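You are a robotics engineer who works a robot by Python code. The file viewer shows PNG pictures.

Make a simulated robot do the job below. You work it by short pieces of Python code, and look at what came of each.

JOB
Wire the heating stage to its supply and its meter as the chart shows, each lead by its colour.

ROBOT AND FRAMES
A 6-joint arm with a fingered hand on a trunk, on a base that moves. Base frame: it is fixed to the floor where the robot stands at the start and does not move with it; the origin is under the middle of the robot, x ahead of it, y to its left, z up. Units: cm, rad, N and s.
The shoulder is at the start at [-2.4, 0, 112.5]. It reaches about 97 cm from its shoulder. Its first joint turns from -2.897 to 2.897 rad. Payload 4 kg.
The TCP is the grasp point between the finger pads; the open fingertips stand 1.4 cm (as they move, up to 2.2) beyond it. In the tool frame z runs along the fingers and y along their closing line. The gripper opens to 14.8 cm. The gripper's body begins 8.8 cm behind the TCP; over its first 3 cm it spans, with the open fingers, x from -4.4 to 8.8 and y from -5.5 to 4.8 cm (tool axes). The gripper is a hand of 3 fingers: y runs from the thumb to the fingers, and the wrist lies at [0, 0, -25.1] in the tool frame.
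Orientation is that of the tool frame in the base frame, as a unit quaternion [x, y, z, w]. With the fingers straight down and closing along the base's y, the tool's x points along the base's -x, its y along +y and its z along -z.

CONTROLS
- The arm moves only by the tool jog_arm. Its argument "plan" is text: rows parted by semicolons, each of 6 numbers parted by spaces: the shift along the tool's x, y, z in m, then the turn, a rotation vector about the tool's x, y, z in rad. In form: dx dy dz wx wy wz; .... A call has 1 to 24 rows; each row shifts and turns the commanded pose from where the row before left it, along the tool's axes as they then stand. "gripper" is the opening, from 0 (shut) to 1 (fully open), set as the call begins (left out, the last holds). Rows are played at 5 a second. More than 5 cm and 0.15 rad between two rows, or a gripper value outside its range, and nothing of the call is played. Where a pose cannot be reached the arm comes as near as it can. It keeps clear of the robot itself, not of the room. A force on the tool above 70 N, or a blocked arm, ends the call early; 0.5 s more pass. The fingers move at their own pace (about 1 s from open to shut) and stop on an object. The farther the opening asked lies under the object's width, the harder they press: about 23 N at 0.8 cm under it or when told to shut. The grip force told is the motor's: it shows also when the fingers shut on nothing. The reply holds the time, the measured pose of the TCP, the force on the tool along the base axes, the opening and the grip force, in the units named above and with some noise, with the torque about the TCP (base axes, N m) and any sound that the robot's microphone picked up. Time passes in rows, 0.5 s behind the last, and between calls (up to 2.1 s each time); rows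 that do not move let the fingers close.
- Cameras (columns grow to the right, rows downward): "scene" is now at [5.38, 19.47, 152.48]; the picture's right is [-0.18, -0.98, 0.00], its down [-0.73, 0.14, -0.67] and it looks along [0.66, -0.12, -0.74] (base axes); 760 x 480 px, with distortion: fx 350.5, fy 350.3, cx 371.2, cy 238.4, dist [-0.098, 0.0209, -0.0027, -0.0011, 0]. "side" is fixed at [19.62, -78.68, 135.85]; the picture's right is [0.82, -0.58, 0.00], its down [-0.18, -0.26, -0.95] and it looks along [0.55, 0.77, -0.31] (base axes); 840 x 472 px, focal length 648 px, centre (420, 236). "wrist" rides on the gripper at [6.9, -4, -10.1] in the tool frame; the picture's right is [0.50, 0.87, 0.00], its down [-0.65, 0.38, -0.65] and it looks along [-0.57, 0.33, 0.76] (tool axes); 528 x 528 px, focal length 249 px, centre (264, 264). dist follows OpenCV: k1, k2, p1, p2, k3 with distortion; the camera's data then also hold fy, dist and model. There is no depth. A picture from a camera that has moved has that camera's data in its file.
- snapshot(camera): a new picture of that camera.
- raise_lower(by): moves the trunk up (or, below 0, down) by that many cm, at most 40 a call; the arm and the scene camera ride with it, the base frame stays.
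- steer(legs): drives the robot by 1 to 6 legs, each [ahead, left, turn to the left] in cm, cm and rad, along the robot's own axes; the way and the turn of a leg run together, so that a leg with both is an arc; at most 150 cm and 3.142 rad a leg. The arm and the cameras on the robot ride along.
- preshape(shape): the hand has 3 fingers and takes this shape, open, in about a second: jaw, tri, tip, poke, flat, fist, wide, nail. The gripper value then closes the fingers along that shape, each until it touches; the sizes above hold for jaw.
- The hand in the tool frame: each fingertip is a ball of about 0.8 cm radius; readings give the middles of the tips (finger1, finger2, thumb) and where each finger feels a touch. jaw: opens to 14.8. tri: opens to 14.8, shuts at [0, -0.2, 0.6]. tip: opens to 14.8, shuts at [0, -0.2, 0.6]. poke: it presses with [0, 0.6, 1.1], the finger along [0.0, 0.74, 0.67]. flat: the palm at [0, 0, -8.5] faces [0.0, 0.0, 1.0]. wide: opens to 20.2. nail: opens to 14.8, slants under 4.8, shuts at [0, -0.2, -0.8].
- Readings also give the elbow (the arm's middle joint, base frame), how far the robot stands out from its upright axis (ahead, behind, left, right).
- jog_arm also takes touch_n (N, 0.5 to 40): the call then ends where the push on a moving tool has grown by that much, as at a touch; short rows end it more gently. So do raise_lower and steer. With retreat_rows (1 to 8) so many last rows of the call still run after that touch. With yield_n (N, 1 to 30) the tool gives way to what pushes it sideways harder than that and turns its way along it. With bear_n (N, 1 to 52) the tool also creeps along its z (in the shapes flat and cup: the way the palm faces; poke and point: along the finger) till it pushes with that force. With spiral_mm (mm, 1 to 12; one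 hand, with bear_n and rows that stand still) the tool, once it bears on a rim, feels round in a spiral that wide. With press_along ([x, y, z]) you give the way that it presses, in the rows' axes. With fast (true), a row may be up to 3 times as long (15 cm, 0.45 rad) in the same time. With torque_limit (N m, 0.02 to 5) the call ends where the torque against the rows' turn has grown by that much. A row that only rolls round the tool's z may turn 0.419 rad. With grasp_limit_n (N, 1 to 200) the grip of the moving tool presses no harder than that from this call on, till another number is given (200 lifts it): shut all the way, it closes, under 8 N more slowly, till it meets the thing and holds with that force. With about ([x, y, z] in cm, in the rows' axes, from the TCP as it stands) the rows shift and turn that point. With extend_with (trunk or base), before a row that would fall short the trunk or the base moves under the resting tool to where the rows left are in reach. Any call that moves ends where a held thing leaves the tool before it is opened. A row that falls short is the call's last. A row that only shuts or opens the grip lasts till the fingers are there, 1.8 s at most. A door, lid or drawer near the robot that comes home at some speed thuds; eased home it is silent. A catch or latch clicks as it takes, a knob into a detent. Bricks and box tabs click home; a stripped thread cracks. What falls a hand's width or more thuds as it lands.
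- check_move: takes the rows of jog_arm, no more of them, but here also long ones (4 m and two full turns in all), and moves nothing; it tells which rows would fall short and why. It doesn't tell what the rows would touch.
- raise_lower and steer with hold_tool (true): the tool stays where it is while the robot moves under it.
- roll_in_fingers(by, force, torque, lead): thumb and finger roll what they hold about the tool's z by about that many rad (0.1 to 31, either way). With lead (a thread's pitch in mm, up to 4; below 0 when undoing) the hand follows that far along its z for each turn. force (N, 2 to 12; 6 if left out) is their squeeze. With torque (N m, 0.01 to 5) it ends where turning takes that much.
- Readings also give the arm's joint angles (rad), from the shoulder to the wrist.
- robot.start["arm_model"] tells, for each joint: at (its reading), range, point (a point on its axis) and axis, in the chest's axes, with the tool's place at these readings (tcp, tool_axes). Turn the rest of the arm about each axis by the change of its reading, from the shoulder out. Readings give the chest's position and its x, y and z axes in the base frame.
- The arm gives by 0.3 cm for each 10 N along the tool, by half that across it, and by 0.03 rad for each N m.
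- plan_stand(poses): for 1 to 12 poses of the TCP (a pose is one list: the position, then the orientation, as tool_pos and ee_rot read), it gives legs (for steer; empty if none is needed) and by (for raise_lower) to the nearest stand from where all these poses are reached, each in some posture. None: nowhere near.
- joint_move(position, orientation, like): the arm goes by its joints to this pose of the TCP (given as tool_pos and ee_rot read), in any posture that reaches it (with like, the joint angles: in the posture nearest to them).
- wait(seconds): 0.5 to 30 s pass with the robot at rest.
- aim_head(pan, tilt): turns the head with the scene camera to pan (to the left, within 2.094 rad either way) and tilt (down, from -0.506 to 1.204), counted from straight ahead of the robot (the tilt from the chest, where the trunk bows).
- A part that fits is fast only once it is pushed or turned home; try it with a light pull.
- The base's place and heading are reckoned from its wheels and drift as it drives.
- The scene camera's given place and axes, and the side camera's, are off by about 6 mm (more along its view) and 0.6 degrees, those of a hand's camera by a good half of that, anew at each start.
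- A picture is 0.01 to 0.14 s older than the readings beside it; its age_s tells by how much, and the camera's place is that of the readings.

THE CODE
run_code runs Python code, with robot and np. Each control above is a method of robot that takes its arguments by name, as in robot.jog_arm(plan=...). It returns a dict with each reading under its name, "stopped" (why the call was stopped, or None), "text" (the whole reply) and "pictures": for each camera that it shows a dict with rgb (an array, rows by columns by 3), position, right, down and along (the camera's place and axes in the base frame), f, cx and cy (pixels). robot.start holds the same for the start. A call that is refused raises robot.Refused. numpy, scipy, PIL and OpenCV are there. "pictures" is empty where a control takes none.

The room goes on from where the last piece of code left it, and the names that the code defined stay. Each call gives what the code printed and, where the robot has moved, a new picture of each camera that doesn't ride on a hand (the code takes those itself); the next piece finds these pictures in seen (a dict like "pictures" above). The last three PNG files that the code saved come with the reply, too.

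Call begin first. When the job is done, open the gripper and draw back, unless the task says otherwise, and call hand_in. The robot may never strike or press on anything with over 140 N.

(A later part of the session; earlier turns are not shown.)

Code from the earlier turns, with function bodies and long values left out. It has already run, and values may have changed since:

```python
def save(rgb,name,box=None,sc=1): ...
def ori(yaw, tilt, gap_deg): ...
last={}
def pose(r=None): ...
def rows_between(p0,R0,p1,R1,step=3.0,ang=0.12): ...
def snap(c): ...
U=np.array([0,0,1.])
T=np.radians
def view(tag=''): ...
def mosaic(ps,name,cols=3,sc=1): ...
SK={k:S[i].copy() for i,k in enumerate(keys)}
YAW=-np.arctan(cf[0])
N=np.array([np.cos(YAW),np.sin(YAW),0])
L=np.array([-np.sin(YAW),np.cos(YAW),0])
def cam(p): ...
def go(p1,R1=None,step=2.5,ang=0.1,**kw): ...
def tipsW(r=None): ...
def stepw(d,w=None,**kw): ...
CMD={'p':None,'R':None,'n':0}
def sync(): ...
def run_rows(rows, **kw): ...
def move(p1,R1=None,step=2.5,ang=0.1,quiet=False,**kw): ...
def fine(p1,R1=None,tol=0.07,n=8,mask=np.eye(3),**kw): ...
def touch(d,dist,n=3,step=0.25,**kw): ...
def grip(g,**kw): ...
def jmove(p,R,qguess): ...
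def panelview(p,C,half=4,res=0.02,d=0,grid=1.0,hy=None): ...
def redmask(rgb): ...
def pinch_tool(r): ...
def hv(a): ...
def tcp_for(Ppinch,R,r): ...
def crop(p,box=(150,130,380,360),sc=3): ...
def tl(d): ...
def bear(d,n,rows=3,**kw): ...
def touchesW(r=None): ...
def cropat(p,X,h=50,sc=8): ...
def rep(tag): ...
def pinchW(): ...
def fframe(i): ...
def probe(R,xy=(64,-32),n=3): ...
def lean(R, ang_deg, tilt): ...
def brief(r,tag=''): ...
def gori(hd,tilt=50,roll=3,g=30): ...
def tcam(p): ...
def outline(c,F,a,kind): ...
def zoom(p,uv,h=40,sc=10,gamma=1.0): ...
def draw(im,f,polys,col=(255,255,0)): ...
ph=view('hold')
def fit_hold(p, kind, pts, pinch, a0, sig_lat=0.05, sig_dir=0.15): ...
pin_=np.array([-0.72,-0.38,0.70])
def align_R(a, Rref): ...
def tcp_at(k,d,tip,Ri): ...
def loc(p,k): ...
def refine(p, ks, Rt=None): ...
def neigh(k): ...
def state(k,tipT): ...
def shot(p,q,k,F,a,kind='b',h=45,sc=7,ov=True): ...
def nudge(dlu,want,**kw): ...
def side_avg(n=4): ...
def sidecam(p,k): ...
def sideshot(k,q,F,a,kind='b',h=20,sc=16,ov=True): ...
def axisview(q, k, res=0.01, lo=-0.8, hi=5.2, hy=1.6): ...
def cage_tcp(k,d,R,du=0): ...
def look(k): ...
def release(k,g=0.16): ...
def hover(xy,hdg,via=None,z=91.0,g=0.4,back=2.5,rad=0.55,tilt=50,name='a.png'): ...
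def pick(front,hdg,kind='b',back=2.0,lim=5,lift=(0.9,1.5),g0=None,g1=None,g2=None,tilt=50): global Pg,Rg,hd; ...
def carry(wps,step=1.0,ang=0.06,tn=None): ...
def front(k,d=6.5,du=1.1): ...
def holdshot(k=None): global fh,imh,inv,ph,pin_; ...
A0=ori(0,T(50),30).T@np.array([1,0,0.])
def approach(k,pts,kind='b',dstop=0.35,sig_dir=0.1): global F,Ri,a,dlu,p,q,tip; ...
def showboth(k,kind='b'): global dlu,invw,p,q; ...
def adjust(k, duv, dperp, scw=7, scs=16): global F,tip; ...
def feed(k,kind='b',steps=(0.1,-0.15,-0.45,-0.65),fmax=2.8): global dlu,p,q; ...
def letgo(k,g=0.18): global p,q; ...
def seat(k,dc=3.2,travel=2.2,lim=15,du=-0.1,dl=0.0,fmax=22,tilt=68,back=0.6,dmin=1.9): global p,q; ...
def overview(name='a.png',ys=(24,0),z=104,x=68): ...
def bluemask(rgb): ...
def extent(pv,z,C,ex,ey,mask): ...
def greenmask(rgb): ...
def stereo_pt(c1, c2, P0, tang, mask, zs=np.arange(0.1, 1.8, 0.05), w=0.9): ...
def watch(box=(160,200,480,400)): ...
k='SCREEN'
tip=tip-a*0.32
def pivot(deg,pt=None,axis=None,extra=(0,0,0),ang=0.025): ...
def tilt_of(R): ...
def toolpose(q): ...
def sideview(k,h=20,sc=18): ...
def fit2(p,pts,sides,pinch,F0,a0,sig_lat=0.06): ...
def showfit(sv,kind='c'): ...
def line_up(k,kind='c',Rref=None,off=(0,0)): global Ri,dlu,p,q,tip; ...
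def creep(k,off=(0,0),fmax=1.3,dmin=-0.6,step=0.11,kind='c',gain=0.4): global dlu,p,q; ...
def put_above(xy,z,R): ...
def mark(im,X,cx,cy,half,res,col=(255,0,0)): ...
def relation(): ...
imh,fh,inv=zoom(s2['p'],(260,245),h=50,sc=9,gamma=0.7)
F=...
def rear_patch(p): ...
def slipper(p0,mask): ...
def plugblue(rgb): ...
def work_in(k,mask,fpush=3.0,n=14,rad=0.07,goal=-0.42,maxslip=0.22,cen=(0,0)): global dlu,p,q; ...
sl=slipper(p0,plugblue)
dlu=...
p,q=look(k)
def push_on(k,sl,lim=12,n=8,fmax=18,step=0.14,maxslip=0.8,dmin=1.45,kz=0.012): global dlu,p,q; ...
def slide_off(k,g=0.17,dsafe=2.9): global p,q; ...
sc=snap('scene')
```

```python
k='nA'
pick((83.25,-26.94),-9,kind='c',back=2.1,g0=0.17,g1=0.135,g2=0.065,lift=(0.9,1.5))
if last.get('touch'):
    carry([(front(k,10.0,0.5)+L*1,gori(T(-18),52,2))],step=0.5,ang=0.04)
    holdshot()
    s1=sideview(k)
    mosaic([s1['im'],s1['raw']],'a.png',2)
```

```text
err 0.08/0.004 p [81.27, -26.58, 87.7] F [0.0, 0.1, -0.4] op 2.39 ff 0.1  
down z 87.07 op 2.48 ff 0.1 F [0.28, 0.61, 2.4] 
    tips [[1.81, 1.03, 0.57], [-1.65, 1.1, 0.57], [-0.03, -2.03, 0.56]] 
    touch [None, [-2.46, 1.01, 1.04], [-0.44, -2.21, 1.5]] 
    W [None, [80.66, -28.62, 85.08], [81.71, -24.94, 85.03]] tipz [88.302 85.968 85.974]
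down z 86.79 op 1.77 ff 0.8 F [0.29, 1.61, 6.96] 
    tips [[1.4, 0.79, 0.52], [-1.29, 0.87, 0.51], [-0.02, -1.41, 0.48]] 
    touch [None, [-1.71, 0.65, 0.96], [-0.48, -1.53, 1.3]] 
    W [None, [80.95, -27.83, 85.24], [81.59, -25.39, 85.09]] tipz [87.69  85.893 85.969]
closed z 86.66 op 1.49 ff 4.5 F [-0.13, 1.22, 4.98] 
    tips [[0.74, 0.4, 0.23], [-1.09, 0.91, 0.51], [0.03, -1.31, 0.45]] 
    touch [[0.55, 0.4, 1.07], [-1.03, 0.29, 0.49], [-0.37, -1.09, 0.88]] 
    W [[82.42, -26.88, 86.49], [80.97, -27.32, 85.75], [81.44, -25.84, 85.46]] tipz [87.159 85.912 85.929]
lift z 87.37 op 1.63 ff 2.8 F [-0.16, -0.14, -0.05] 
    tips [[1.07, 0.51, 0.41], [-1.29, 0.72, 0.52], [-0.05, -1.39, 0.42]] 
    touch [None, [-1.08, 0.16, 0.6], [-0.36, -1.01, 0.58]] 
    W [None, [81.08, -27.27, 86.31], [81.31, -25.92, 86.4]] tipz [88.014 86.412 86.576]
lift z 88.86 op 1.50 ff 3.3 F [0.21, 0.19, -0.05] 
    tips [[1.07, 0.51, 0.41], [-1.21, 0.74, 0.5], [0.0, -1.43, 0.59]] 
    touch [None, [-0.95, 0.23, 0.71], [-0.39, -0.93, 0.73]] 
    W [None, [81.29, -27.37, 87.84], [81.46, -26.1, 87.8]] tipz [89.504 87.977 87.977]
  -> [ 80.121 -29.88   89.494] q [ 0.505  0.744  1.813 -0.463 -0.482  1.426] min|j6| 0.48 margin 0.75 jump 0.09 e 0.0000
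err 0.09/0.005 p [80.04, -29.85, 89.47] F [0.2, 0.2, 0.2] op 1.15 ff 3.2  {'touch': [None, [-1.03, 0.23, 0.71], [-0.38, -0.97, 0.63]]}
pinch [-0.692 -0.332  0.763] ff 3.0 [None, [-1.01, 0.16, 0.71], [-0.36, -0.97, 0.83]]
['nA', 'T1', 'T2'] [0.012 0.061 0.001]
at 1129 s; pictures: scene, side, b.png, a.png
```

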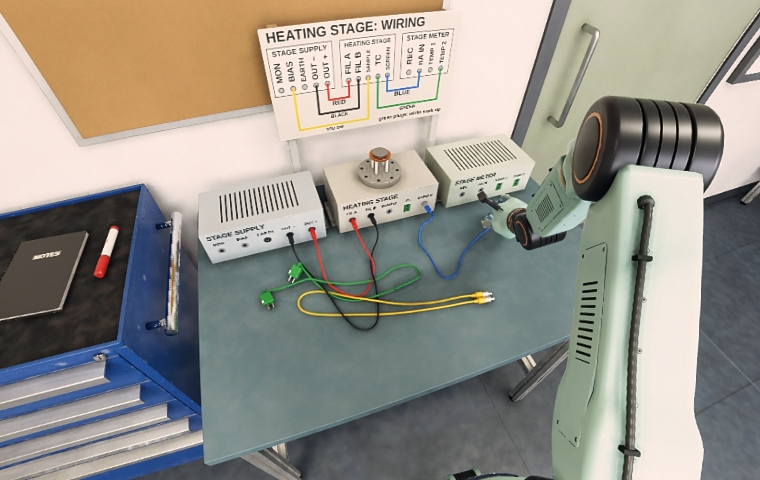

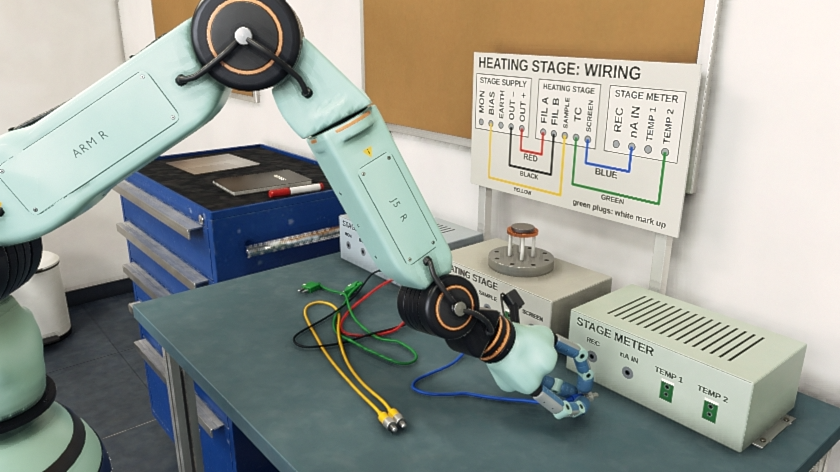

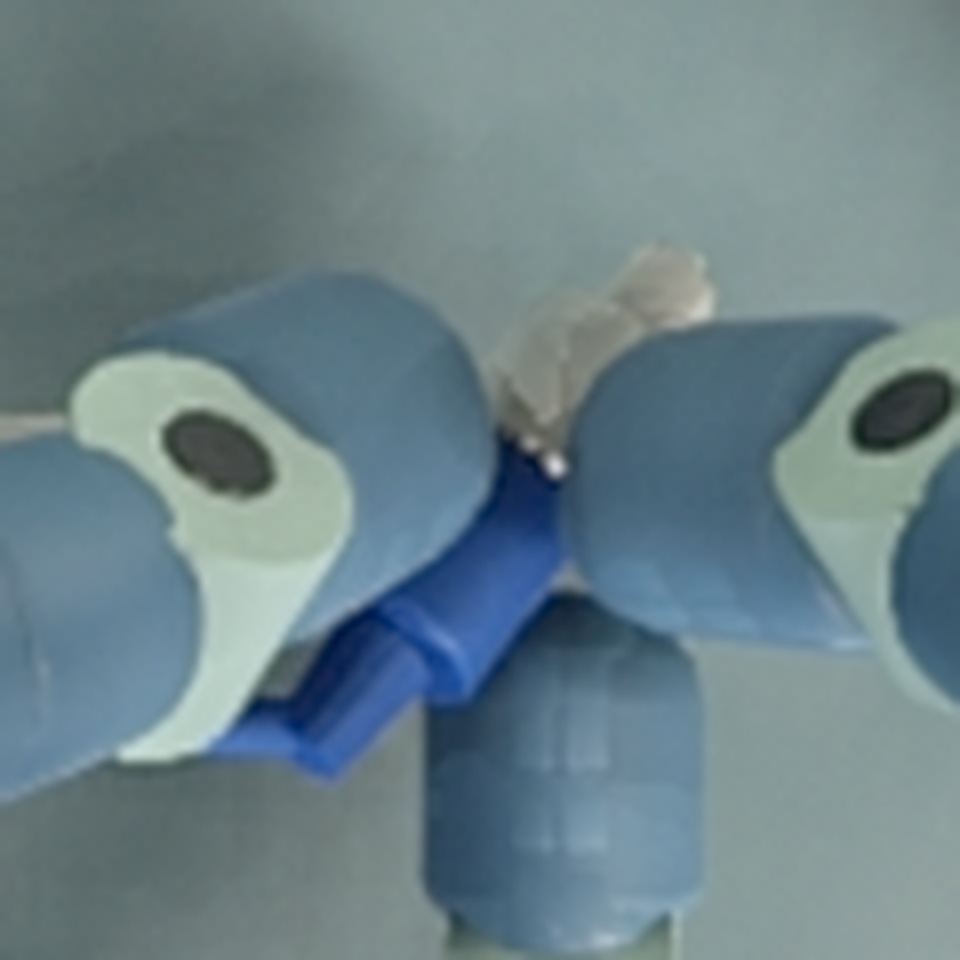

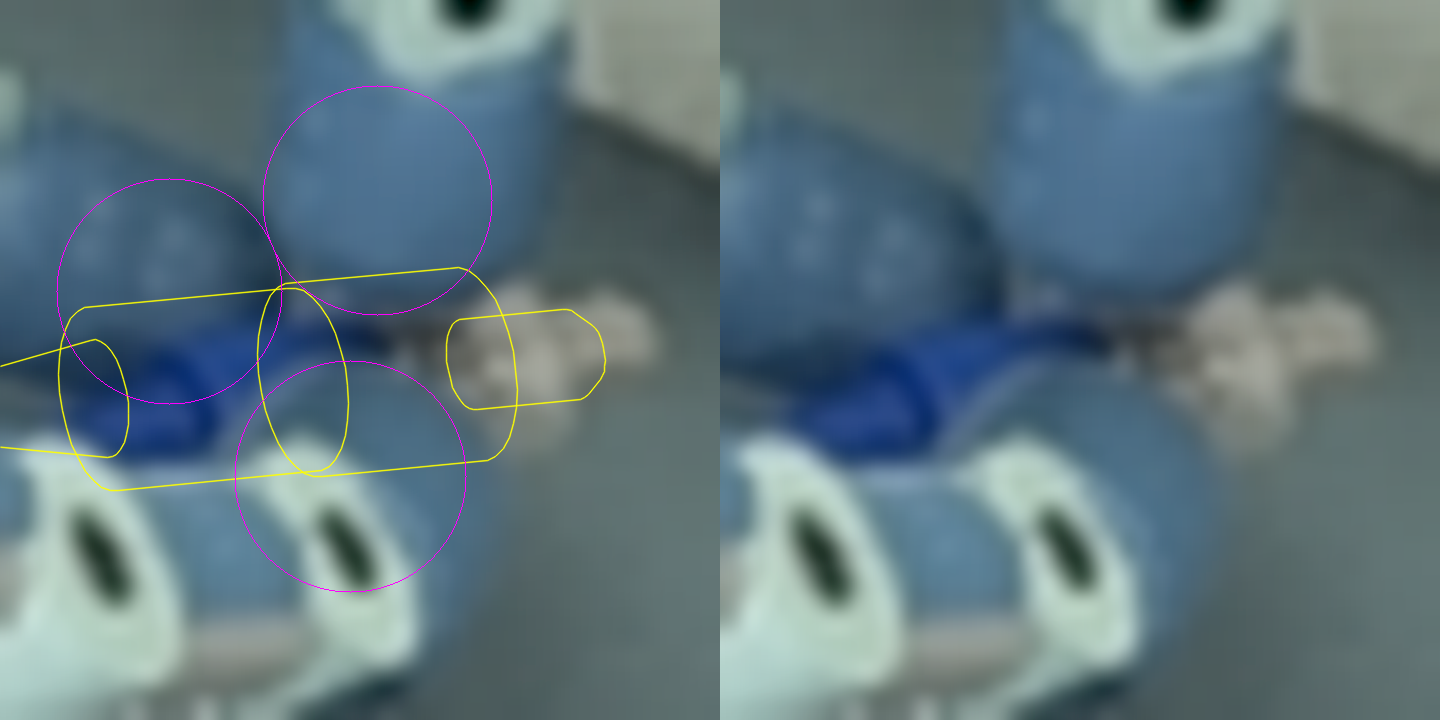

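```python
import inspect
F,a=fit2(ph,[(0.85,inv((672,282))),(-3.0,inv((400,650))),(-3.9,inv((316,752)))],[(s1,[(0.6,(610,335)),(-0.2,(515,365))])],pin_,F,A0)
relation()
showfit(s1)
```

```text
fit F [0.429 0.283 2.474] a [0.517 0.296 0.803] dev deg [-0.141  3.44 ] alpha 36.6 res [ 1.7 -1.6 -1.2  0.6  0.4  0.5 -1.1 -2.3 -0.9  1.6  0.4  0.  -0.   0.2]
s -1.46 up 1.61 lat 0.03
s -2.18 up 0.11 lat 1.17
s -2.24 up 0.14 lat -1.27
at 1129 s; pictures: a.png
```

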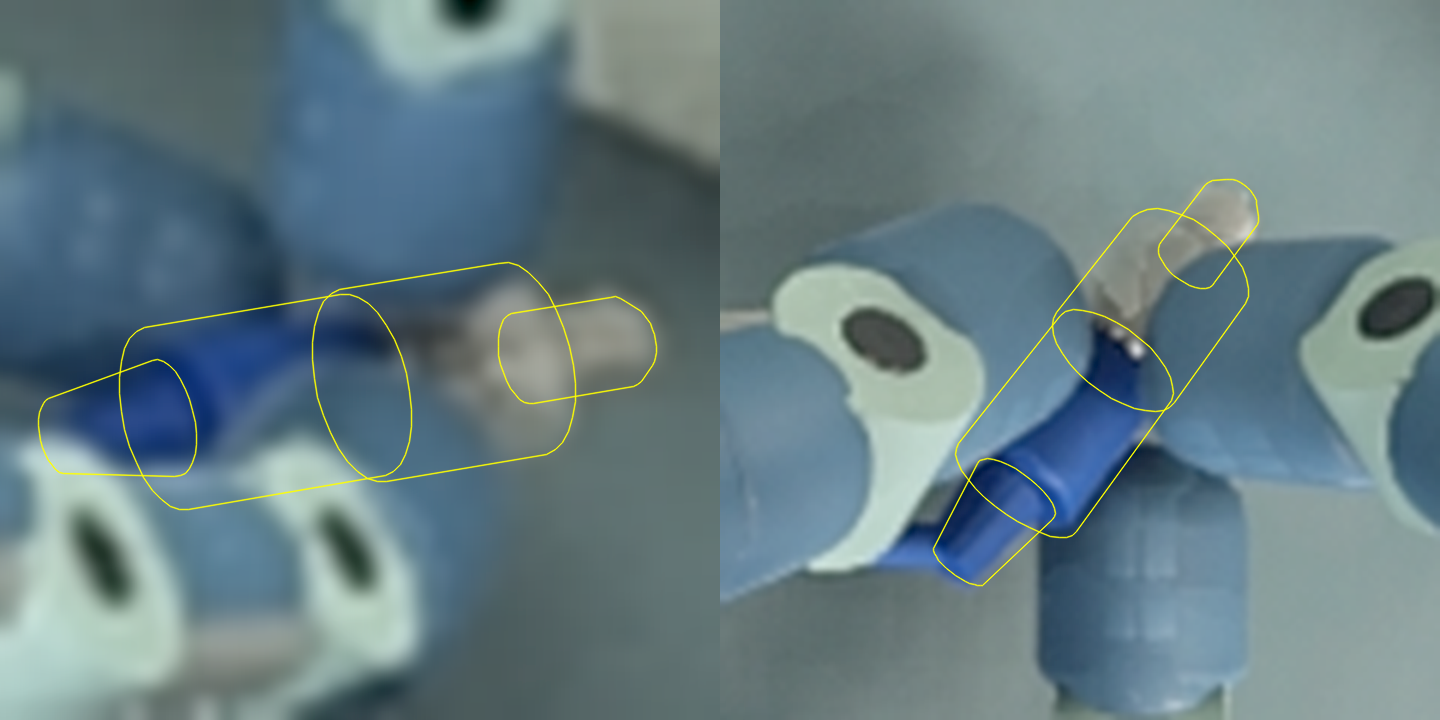

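```python
line_up(k,Rref=ori(YAW,T(55),30))
print(dlu, last['finger_force'], last.get('touch'))
im,_=shot(p,q,k,F,a,'c'); save(im,'a.png')
```

```text
-> [ 83.391 -30.602  90.055] q [ 0.608  0.846  1.571 -1.235 -0.617  1.834] min|j6| 0.50 margin 0.77 jump 0.12 e 0.0000
  -> [ 85.286 -30.46   90.055] q [ 0.587  0.872  1.505 -1.268 -0.591  1.893] min|j6| 0.59 margin 1.03 jump 0.03 e 0.0000
err 0.06/0.008 p [83.38, -30.66, 90.03] F [-0.1, 0.4, -0.1] op 1.17 ff 2.5  {'touch': [None, [-1.08, 0.2, 0.76], [-0.43, -0.82, 0.6]]}
err 0.20/0.006 p [85.21, -30.41, 89.88] F [-0.7, -0.7, -1.1] op 1.17 ff 3.1  {'touch': [None, [-0.96, 0.19, 0.78], [-0.43, -0.9, 0.67]]}
tip d,l,u [ 1.562  0.085 -0.067] socks ['REC', 'nA'] F [0.24, -0.04, 0.16] ff 2.8 touch [None, [-0.98, 0.16, 0.76], [-0.41, -0.96, 0.64]]
tip d,l,u [0.628 0.018 0.005] socks ['REC'] F [-0.52, -0.04, -0.52] ff 2.4 touch [None, [-1.05, 0.17, 0.75], [-0.49, -0.87, 0.69]]
tip d,l,u [ 0.373 -0.075  0.058] socks ['REC'] F [-0.03, 0.71, -0.07] ff 2.8 touch [None, [-1.06, 0.23, 0.76], [-0.46, -0.93, 0.7]]
[ 0.373 -0.075  0.058] 2.8 [None, [-1.06, 0.23, 0.76], [-0.46, -0.93, 0.7]]
at 1135 s; pictures: scene, side, a.png
```

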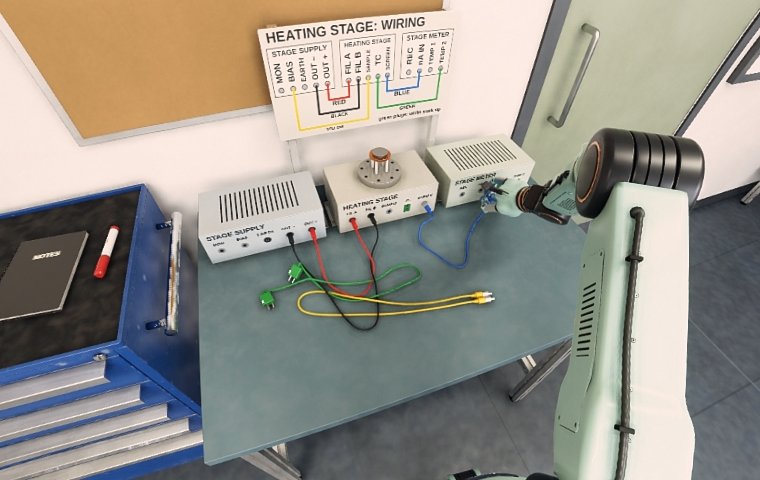

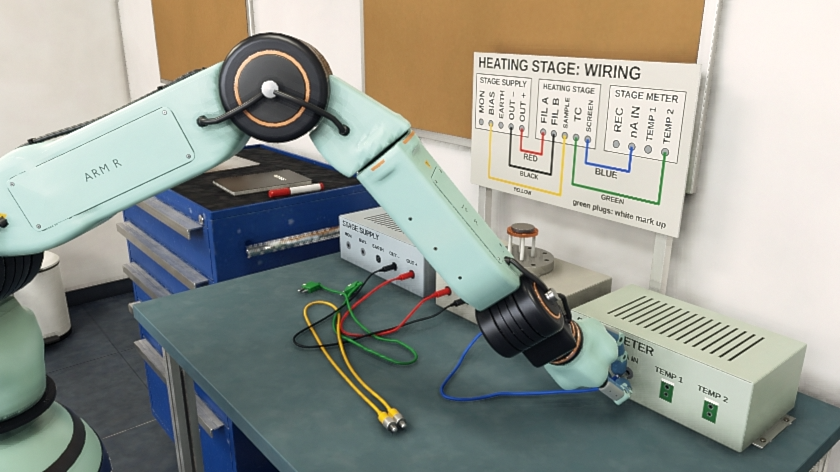

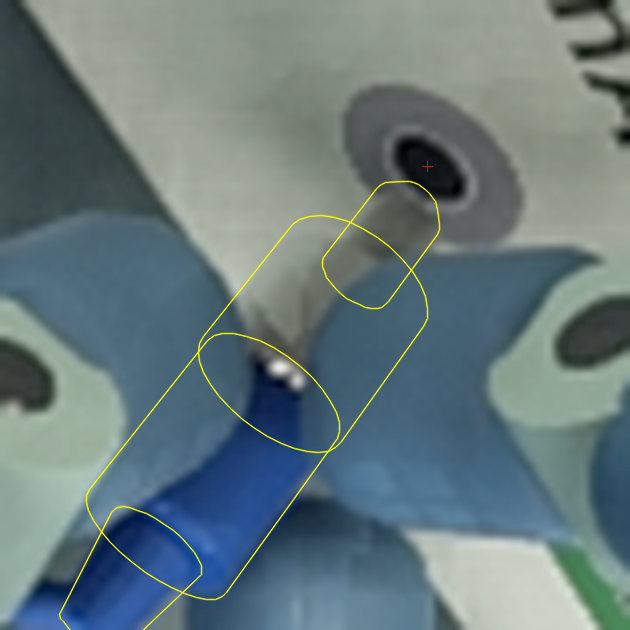

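```python
sl=slipper(p,plugblue)
work_in(k,plugblue,fpush=3,n=8)
```

```text
d,l,u [ 0.218 -0.009  0.03 ] slip [0. 0.] depth 0.22 F [ 0.1  0.3 -0.4] ff 3.5 
  d,l,u [ 0.133 -0.043  0.019] slip [0. 0.] depth 0.13 F [-0.  -0.  -0.1] ff 3.1 
  d,l,u [ 0.098  0.052 -0.084] slip [-0.    0.02] depth 0.10 F [-0.2  0.1  0. ] ff 3.2 
  d,l,u [-0.002  0.02   0.011] slip [0.02 0.02] depth -0.02 F [-0.5 -0.2  0.1] ff 3.3 
  d,l,u [-0.114  0.072  0.007] slip [-0.01  0.03] depth -0.10 F [-0.4 -0.1 -0.2] ff 2.8 
  d,l,u [-0.122  0.049  0.089] slip [-0.03  0.03] depth -0.10 F [-1.1  0.  -0.3] ff 3.0 
  d,l,u [-0.125  0.05   0.09 ] slip [-0.03  0.03] depth -0.10 F [-1.4 -0.6 -0.4] ff 2.8 
  d,l,u [-0.164  0.018  0.102] slip [-0.05  0.03] depth -0.12 F [-1.7  0.5 -0.1] ff 2.9
at 1143 s; pictures: scene, side, a.png
```

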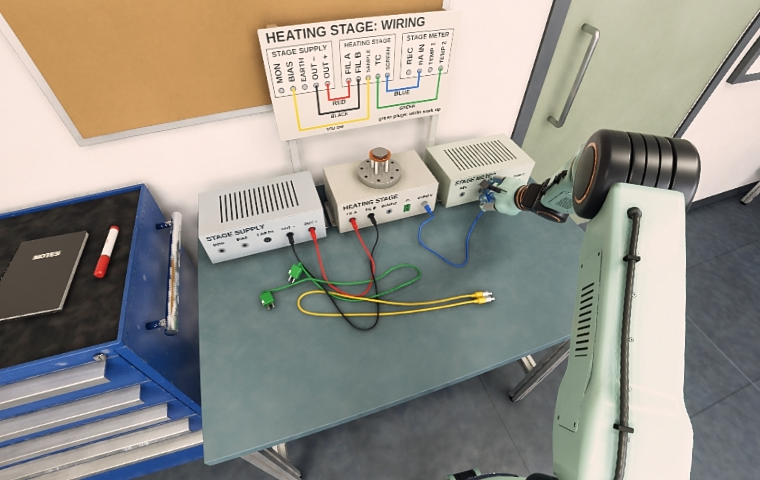

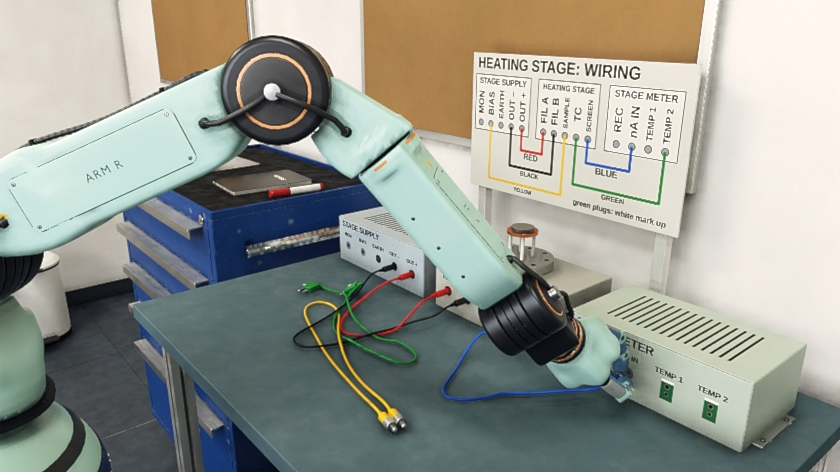

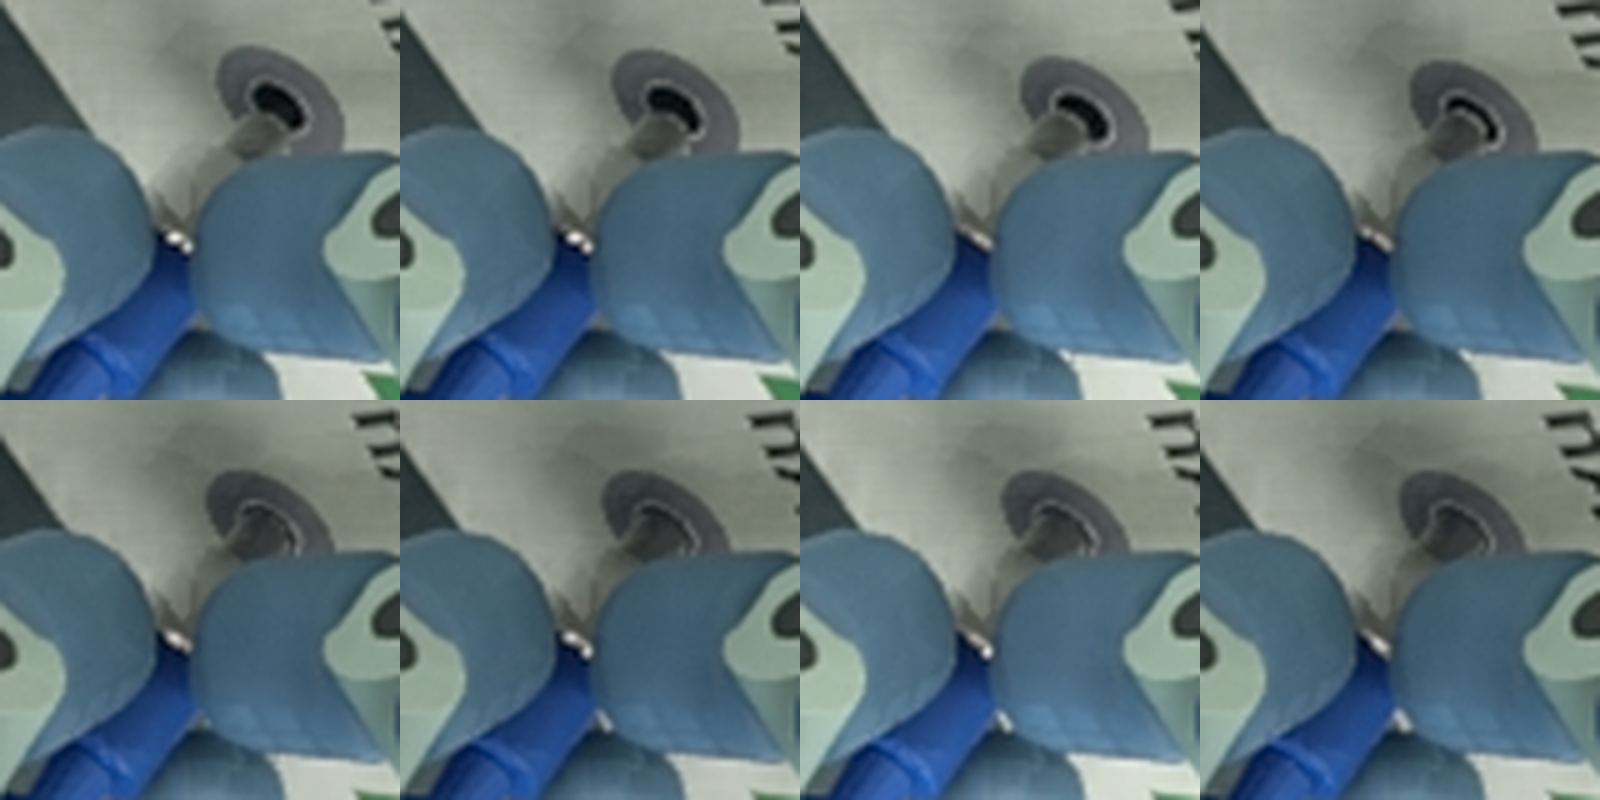

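```python
run_rows(rows_between(CMD['p'],CMD['R'],CMD['p']+N*0.06-L*0.04-U*0.05,CMD['R'],0.3))
print(last['force'])
sn=push_on(k,sl,lim=9,n=5)
print(sn)
```

```text
[-2.6, -0.4, -0.3]
  d,l,u [-0.355 -0.052  0.04 ] TCP d 2.94 slip [-0.08  0.12] F [-4.1  0.4  1.1] ff 4.9  [[0.17, 0.16, 1.04], [-0.92, 0.32, 0.64], [-0.42, -0.74, 0.66]]
  d,l,u [-0.515 -0.069  0.084] TCP d 2.78 slip [-0.24 -0.04] F [-3.5  1.1 -0.2] ff 5.1  [None, [-1.12, 0.2, 0.64], [-0.34, -0.8, 0.7]]
  d,l,u [-0.617 -0.092  0.092] TCP d 2.67 slip [-0.33  0.01] F [-3.8  0.1  0.4] ff 4.2  [None, [-1.01, 0.24, 0.68], [-0.37, -0.83, 0.68]]
  d,l,u [-0.784 -0.083  0.083] TCP d 2.51 slip [-0.46 -0.09] F [-4.3 -0.2  0.8] ff 3.6  [None, [-1.03, 0.09, 0.67], [-0.44, -0.83, 0.82]]
  d,l,u [-0.861 -0.06   0.117] TCP d 2.43 slip [-0.55 -0.11] F [-3.9  0.3  0.8] ff 3.0  [None, [-0.98, 0.06, 0.66], [-0.41, -0.76, 0.78]]
False
at 1147 s; pictures: scene, side, a.png
```

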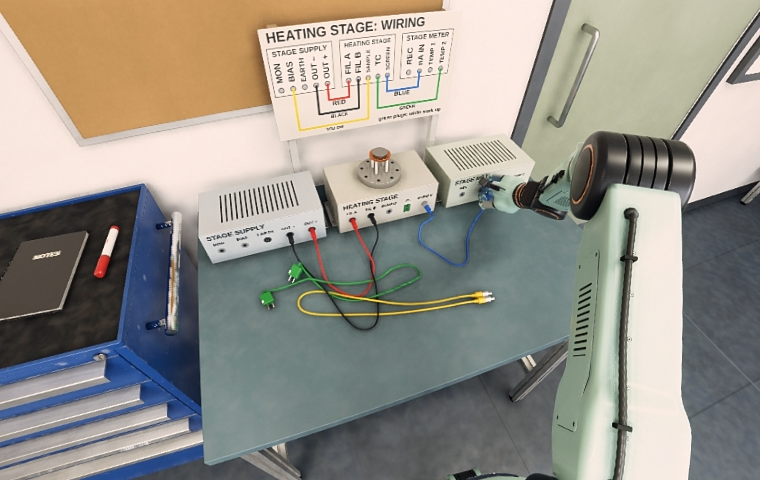

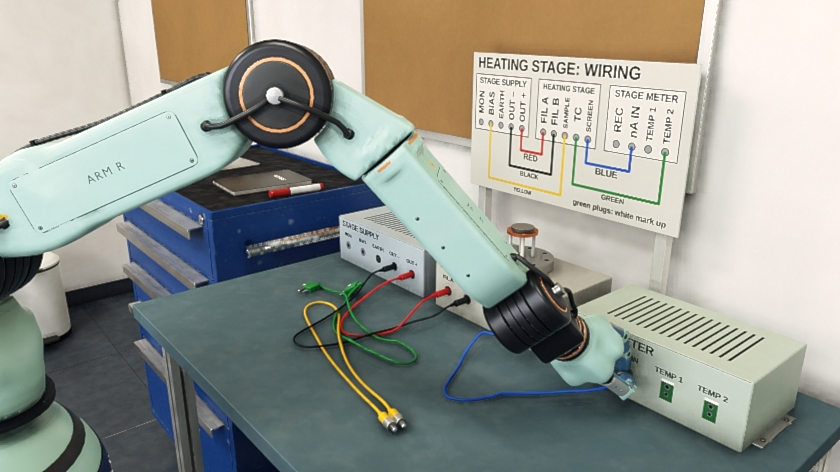

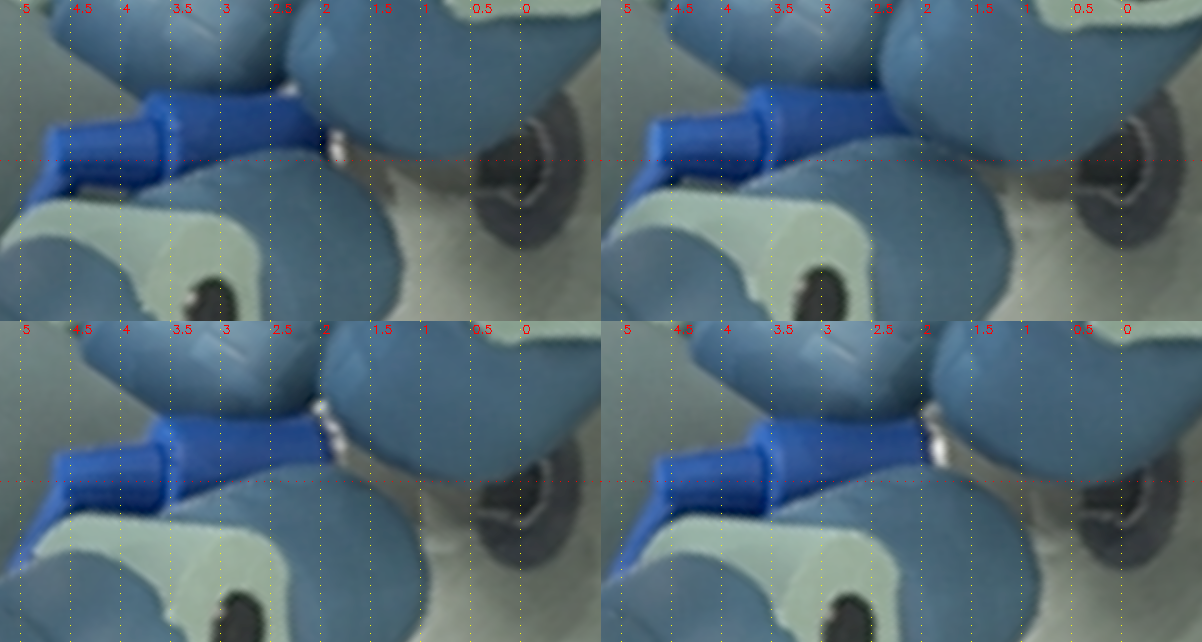

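```python
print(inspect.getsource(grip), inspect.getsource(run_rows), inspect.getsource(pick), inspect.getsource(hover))
r=grip(0.001,grasp_limit_n=9)
print(last['force'],last['finger_force'],last.get('touch'),last['fingertips'])
p=view('ins');q,tp,Rt,used=refine(p,neigh(k));save(axisview(q,k),'a.png',None,1.6)
```

```text
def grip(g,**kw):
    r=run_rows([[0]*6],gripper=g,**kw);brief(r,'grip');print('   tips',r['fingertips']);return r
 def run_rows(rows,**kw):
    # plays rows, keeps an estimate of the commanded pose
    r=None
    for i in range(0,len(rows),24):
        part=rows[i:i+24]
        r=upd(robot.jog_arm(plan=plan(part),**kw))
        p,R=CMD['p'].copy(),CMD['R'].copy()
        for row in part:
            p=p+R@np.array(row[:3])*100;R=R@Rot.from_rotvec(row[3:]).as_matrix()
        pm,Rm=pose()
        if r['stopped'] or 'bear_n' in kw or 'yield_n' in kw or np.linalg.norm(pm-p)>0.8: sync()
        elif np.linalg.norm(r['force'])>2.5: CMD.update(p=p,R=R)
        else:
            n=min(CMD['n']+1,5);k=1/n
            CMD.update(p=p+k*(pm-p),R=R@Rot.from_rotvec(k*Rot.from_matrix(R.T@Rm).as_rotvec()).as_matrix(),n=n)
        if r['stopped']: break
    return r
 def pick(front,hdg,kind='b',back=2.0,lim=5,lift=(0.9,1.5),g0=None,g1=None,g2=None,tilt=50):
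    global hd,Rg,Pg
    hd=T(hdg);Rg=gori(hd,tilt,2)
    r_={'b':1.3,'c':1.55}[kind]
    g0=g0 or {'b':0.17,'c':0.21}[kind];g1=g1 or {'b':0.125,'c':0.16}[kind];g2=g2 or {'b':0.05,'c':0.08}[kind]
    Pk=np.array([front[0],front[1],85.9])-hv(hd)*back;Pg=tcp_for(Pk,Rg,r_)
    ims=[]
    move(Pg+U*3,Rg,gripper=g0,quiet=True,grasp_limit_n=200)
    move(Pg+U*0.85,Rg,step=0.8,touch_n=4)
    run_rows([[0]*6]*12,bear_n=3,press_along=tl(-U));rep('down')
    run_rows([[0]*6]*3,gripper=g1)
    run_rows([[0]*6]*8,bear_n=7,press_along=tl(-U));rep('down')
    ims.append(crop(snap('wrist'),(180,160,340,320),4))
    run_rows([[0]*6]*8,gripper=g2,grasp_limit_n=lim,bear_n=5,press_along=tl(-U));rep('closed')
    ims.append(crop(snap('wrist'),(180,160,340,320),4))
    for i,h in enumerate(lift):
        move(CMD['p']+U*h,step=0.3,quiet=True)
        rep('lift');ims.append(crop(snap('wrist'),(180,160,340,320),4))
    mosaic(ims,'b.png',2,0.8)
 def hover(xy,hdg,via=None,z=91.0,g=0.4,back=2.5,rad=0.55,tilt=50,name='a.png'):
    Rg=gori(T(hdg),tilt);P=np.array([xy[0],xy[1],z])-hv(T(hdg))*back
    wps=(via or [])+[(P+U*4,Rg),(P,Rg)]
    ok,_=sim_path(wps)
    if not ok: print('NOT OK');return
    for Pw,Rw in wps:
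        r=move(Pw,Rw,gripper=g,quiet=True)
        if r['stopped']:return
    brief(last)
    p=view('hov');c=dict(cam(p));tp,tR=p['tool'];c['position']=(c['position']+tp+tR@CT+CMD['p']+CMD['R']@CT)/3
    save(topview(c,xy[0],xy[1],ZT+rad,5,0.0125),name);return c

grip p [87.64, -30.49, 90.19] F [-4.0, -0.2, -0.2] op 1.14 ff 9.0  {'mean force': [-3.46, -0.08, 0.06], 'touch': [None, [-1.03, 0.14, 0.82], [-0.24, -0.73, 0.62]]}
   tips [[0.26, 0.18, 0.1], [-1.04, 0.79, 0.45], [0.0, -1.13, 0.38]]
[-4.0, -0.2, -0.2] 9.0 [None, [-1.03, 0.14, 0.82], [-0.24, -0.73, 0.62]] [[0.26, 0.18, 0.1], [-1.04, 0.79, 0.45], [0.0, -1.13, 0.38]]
at 1148 s; pictures: scene, side, a.png
```

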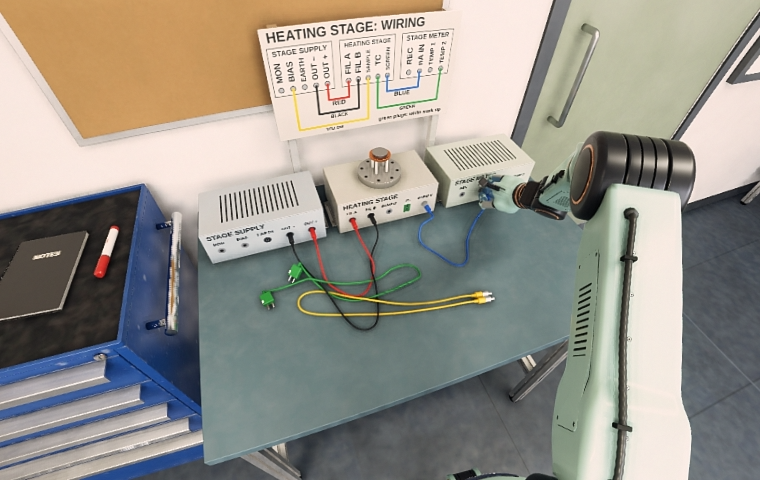

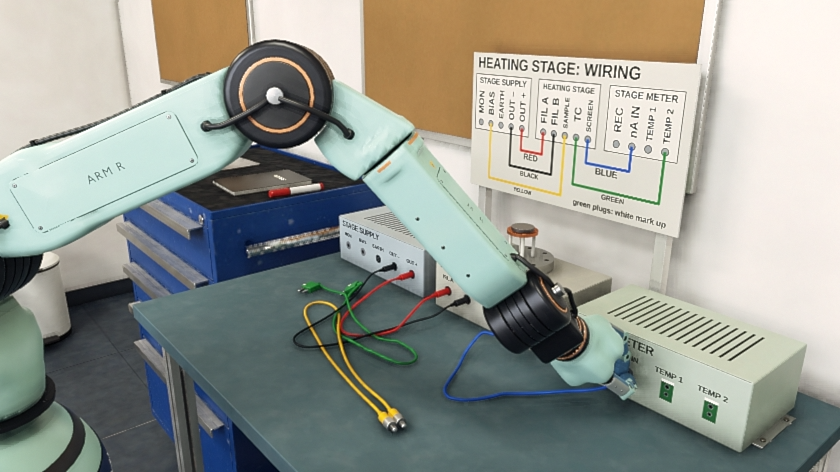

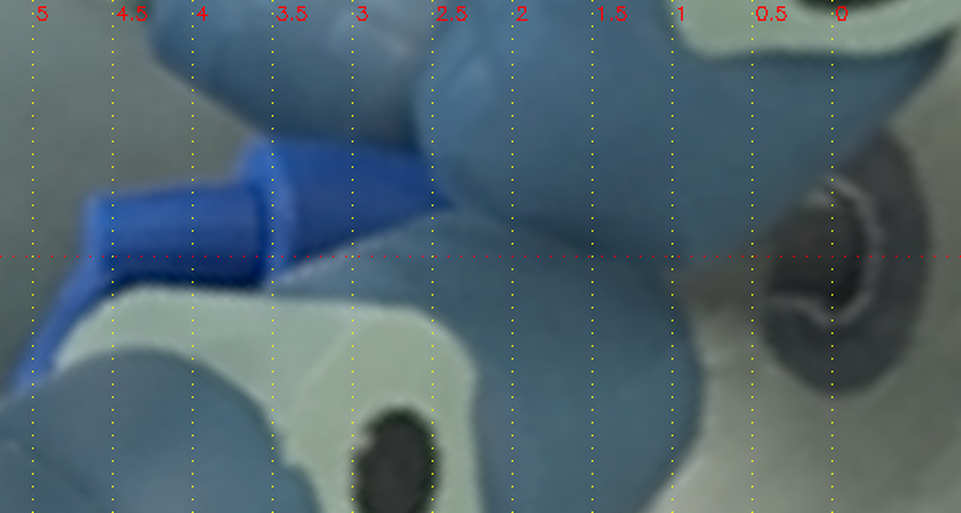

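```python
sn=push_on(k,sl,lim=11,n=4,maxslip=1.1)
print(sn)
```

```text
d,l,u [-0.866 -0.08   0.138] TCP d 2.42 slip [-0.55  0.03] F [-6.3  0.3  0.2] ff 10.9  [None, [-1.02, 0.3, 0.98], [-0.26, -0.71, 0.71]]
  d,l,u [-0.918 -0.084  0.155] TCP d 2.37 slip [-0.58  0.01] F [-9.1  0.2  1.2] ff 10.9  [None, [-0.98, 0.15, 1.02], [-0.19, -0.7, 0.73]]
  d,l,u [-1.048 -0.075  0.209] TCP d 2.24 slip [-0.62  0.02] F [-10.5   1.    1.2] ff 10.8  [None, [-1.01, 0.19, 0.98], [-0.25, -0.77, 0.67]]
  d,l,u [-1.131 -0.081  0.223] TCP d 2.16 slip [-0.65  0.  ] F [-10.9   0.4   1.5] ff 10.9  [None, [-1.06, 0.2, 1.0], [-0.22, -0.64, 0.65]]
False
at 1150 s; pictures: scene, side, a.png
```

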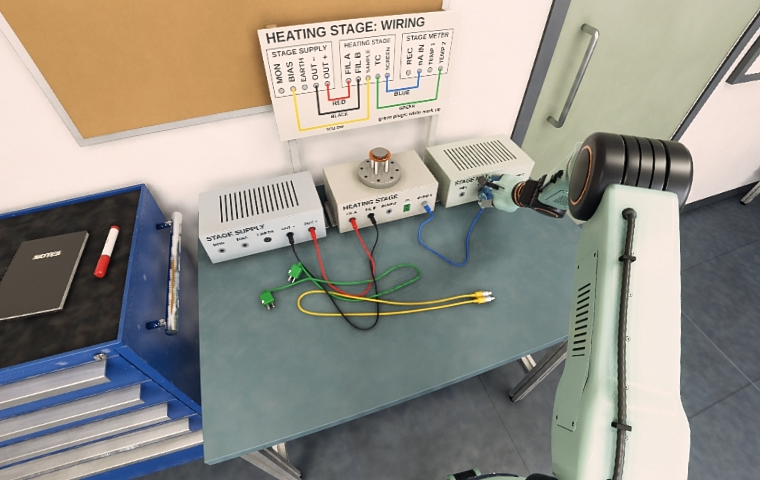

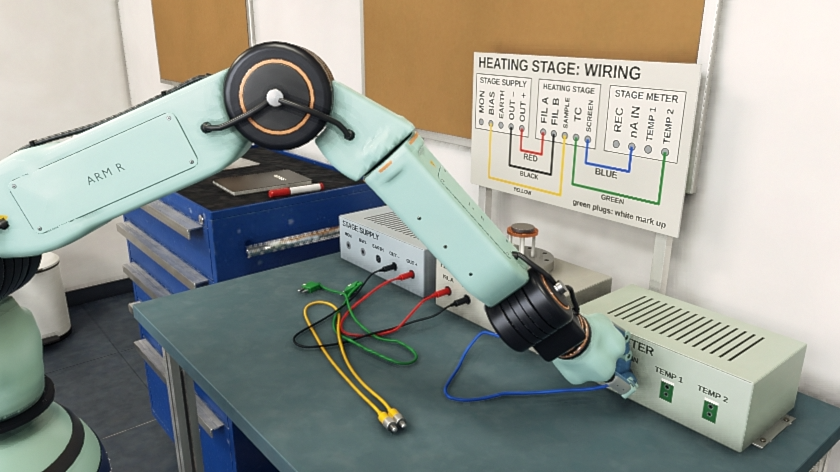

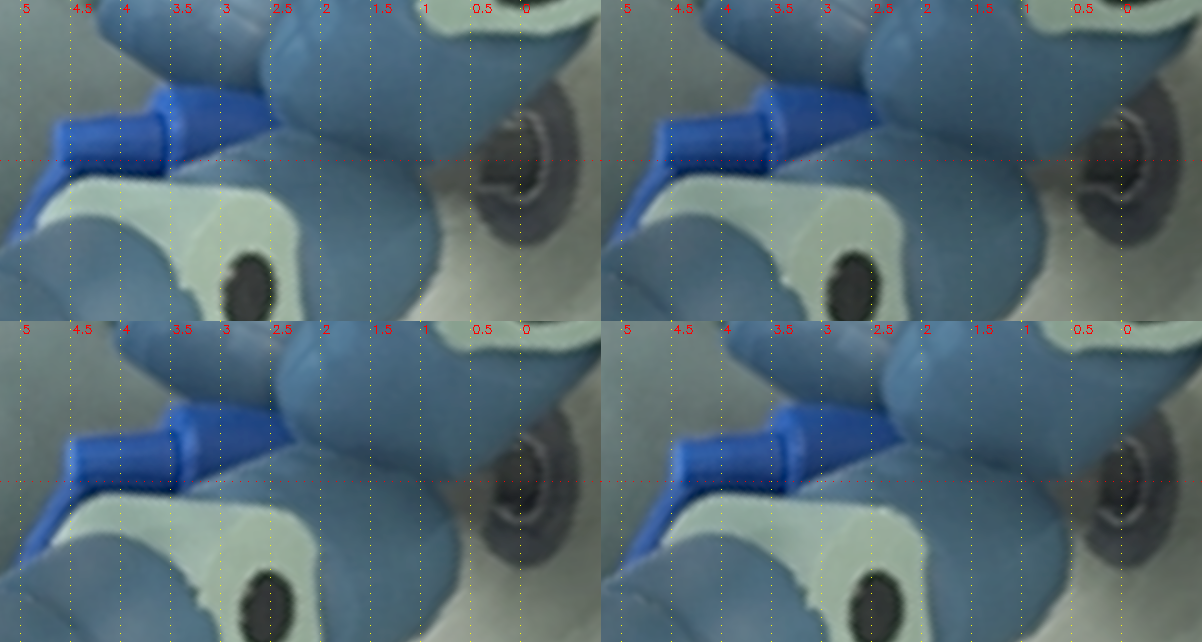

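```python
sn=push_on(k,sl,lim=13,n=8,maxslip=1.1,kz=0.0)
print(sn)
```

```text
d,l,u [-1.179 -0.081  0.209] TCP d 2.11 slip [-0.66  0.01] F [-11.6   0.6   3.2] ff 12.5  [None, [-0.93, 0.31, 0.95], [-0.22, -0.72, 0.75]]
  d,l,u [-1.356 -0.104  0.199] TCP d 1.93 slip [-0.74 -0.02] F [-13.7   2.3   4.4] ff 6.0  [None, [-0.9, 0.32, 0.98], [-0.18, -0.7, 0.7]]
  d,l,u [-1.733 -0.014  0.276] TCP d 1.56 slip [-0.77 -0.03] F [-8.  -0.2  4.4] ff 9.8  [None, [-0.97, 0.23, 1.1], [-0.28, -0.73, 0.7]]
  d,l,u [-1.777 -0.031  0.244] TCP d 1.51 slip [-0.91 -0.02] F [-9.  -0.2  4.7] ff 13.0  [None, [-0.84, 0.36, 1.12], [-0.29, -0.68, 0.58]]
  d,l,u [-1.846 -0.031  0.265] TCP d 1.44 slip [-0.86  0.02] F [-12.4   0.8   5.2] ff 13.0  [None, [-0.93, 0.31, 1.14], [-0.32, -0.69, 0.5]]
False
at 1153 s; pictures: scene, side, a.png
```

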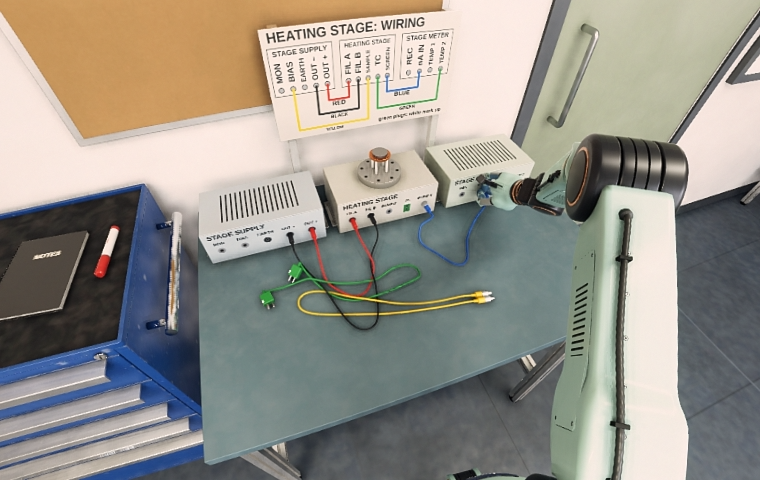

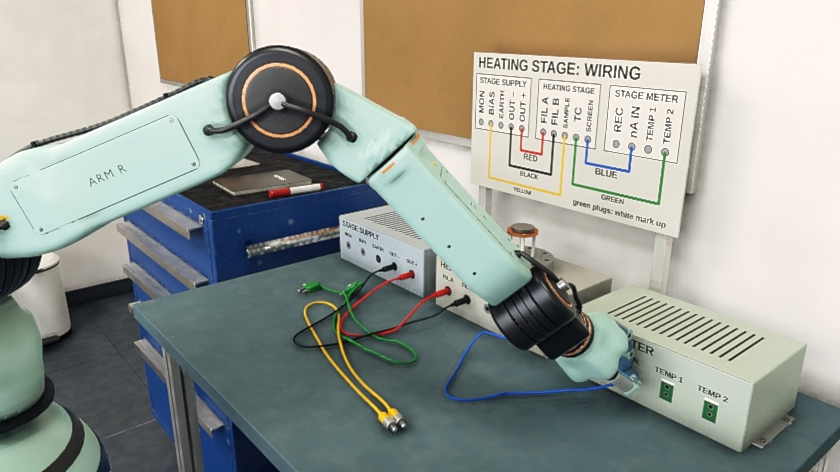

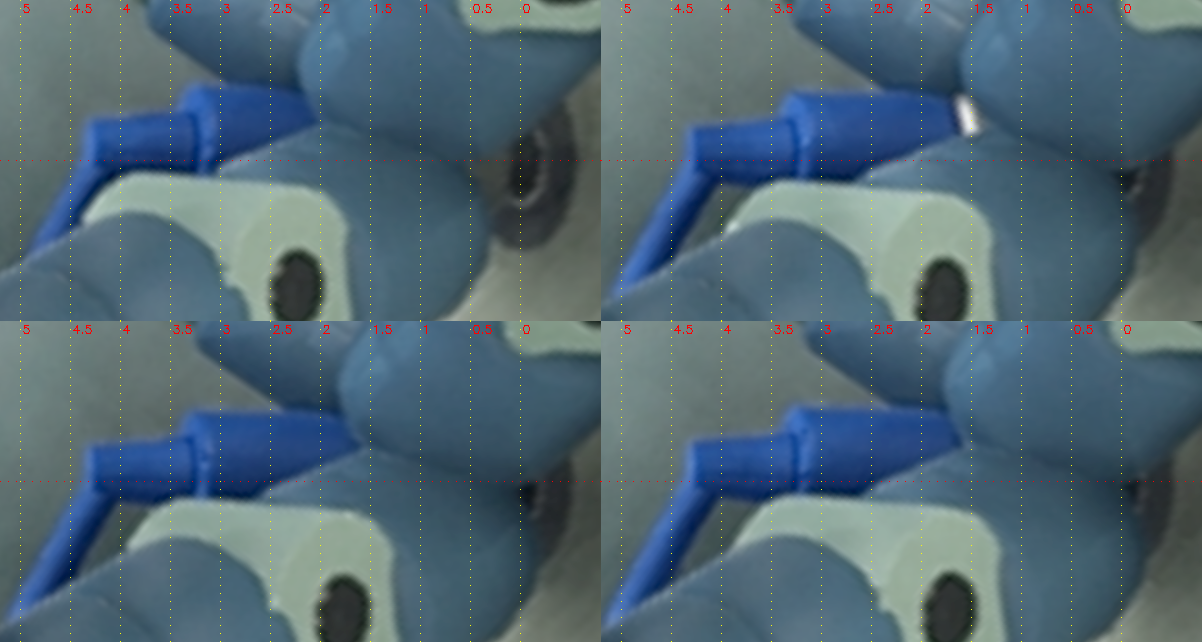

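```python
sync();move(CMD['p']-N*0.15-U*0.0,step=0.1,quiet=True)
run_rows([[0]*6]*3,grasp_limit_n=1);print('relaxed',last['force'],last['finger_force'])
while (SK[k]-CMD['p'])@N<2.8:
    r=run_rows(rows_between(CMD['p'],CMD['R'],CMD['p']-N*0.3,CMD['R'],0.16));print('  back',np.array(r['force']).round(1),r['finger_force'],r.get('heard') or '')
    if np.array(r['force'])@N>4: break
p=view('ins');q,tp,Rt,used=refine(p,neigh(k));print((SK[k]-tp)@N,(tp-SK[k])@L,(tp-SK[k])[2],last['fingertips'],last.get('touch'));save(axisview(q,k),'a.png',None,1.6)
```

```text
relaxed [-8.7, 0.2, 5.5] 1.3
  back [-3.9  1.3  4.1] 0.8 
  back [-0.1  0.1  4.3] 1.1 
  back [3.3 0.9 2.2] 0.7 
  back [1.1 1.5 2.3] 1.7 
  back [1.5 1.6 2. ] 1.6 
2.5357801767205395 -0.01666846555462672 1.1567677171663462 [[0.99, 0.56, 0.42], [-1.03, 0.78, 0.47], [0.04, -1.29, 0.56]] [None, [-1.02, 0.15, 0.68], [-0.52, -0.89, 0.8]]
at 1158 s; pictures: scene, side, a.png
```

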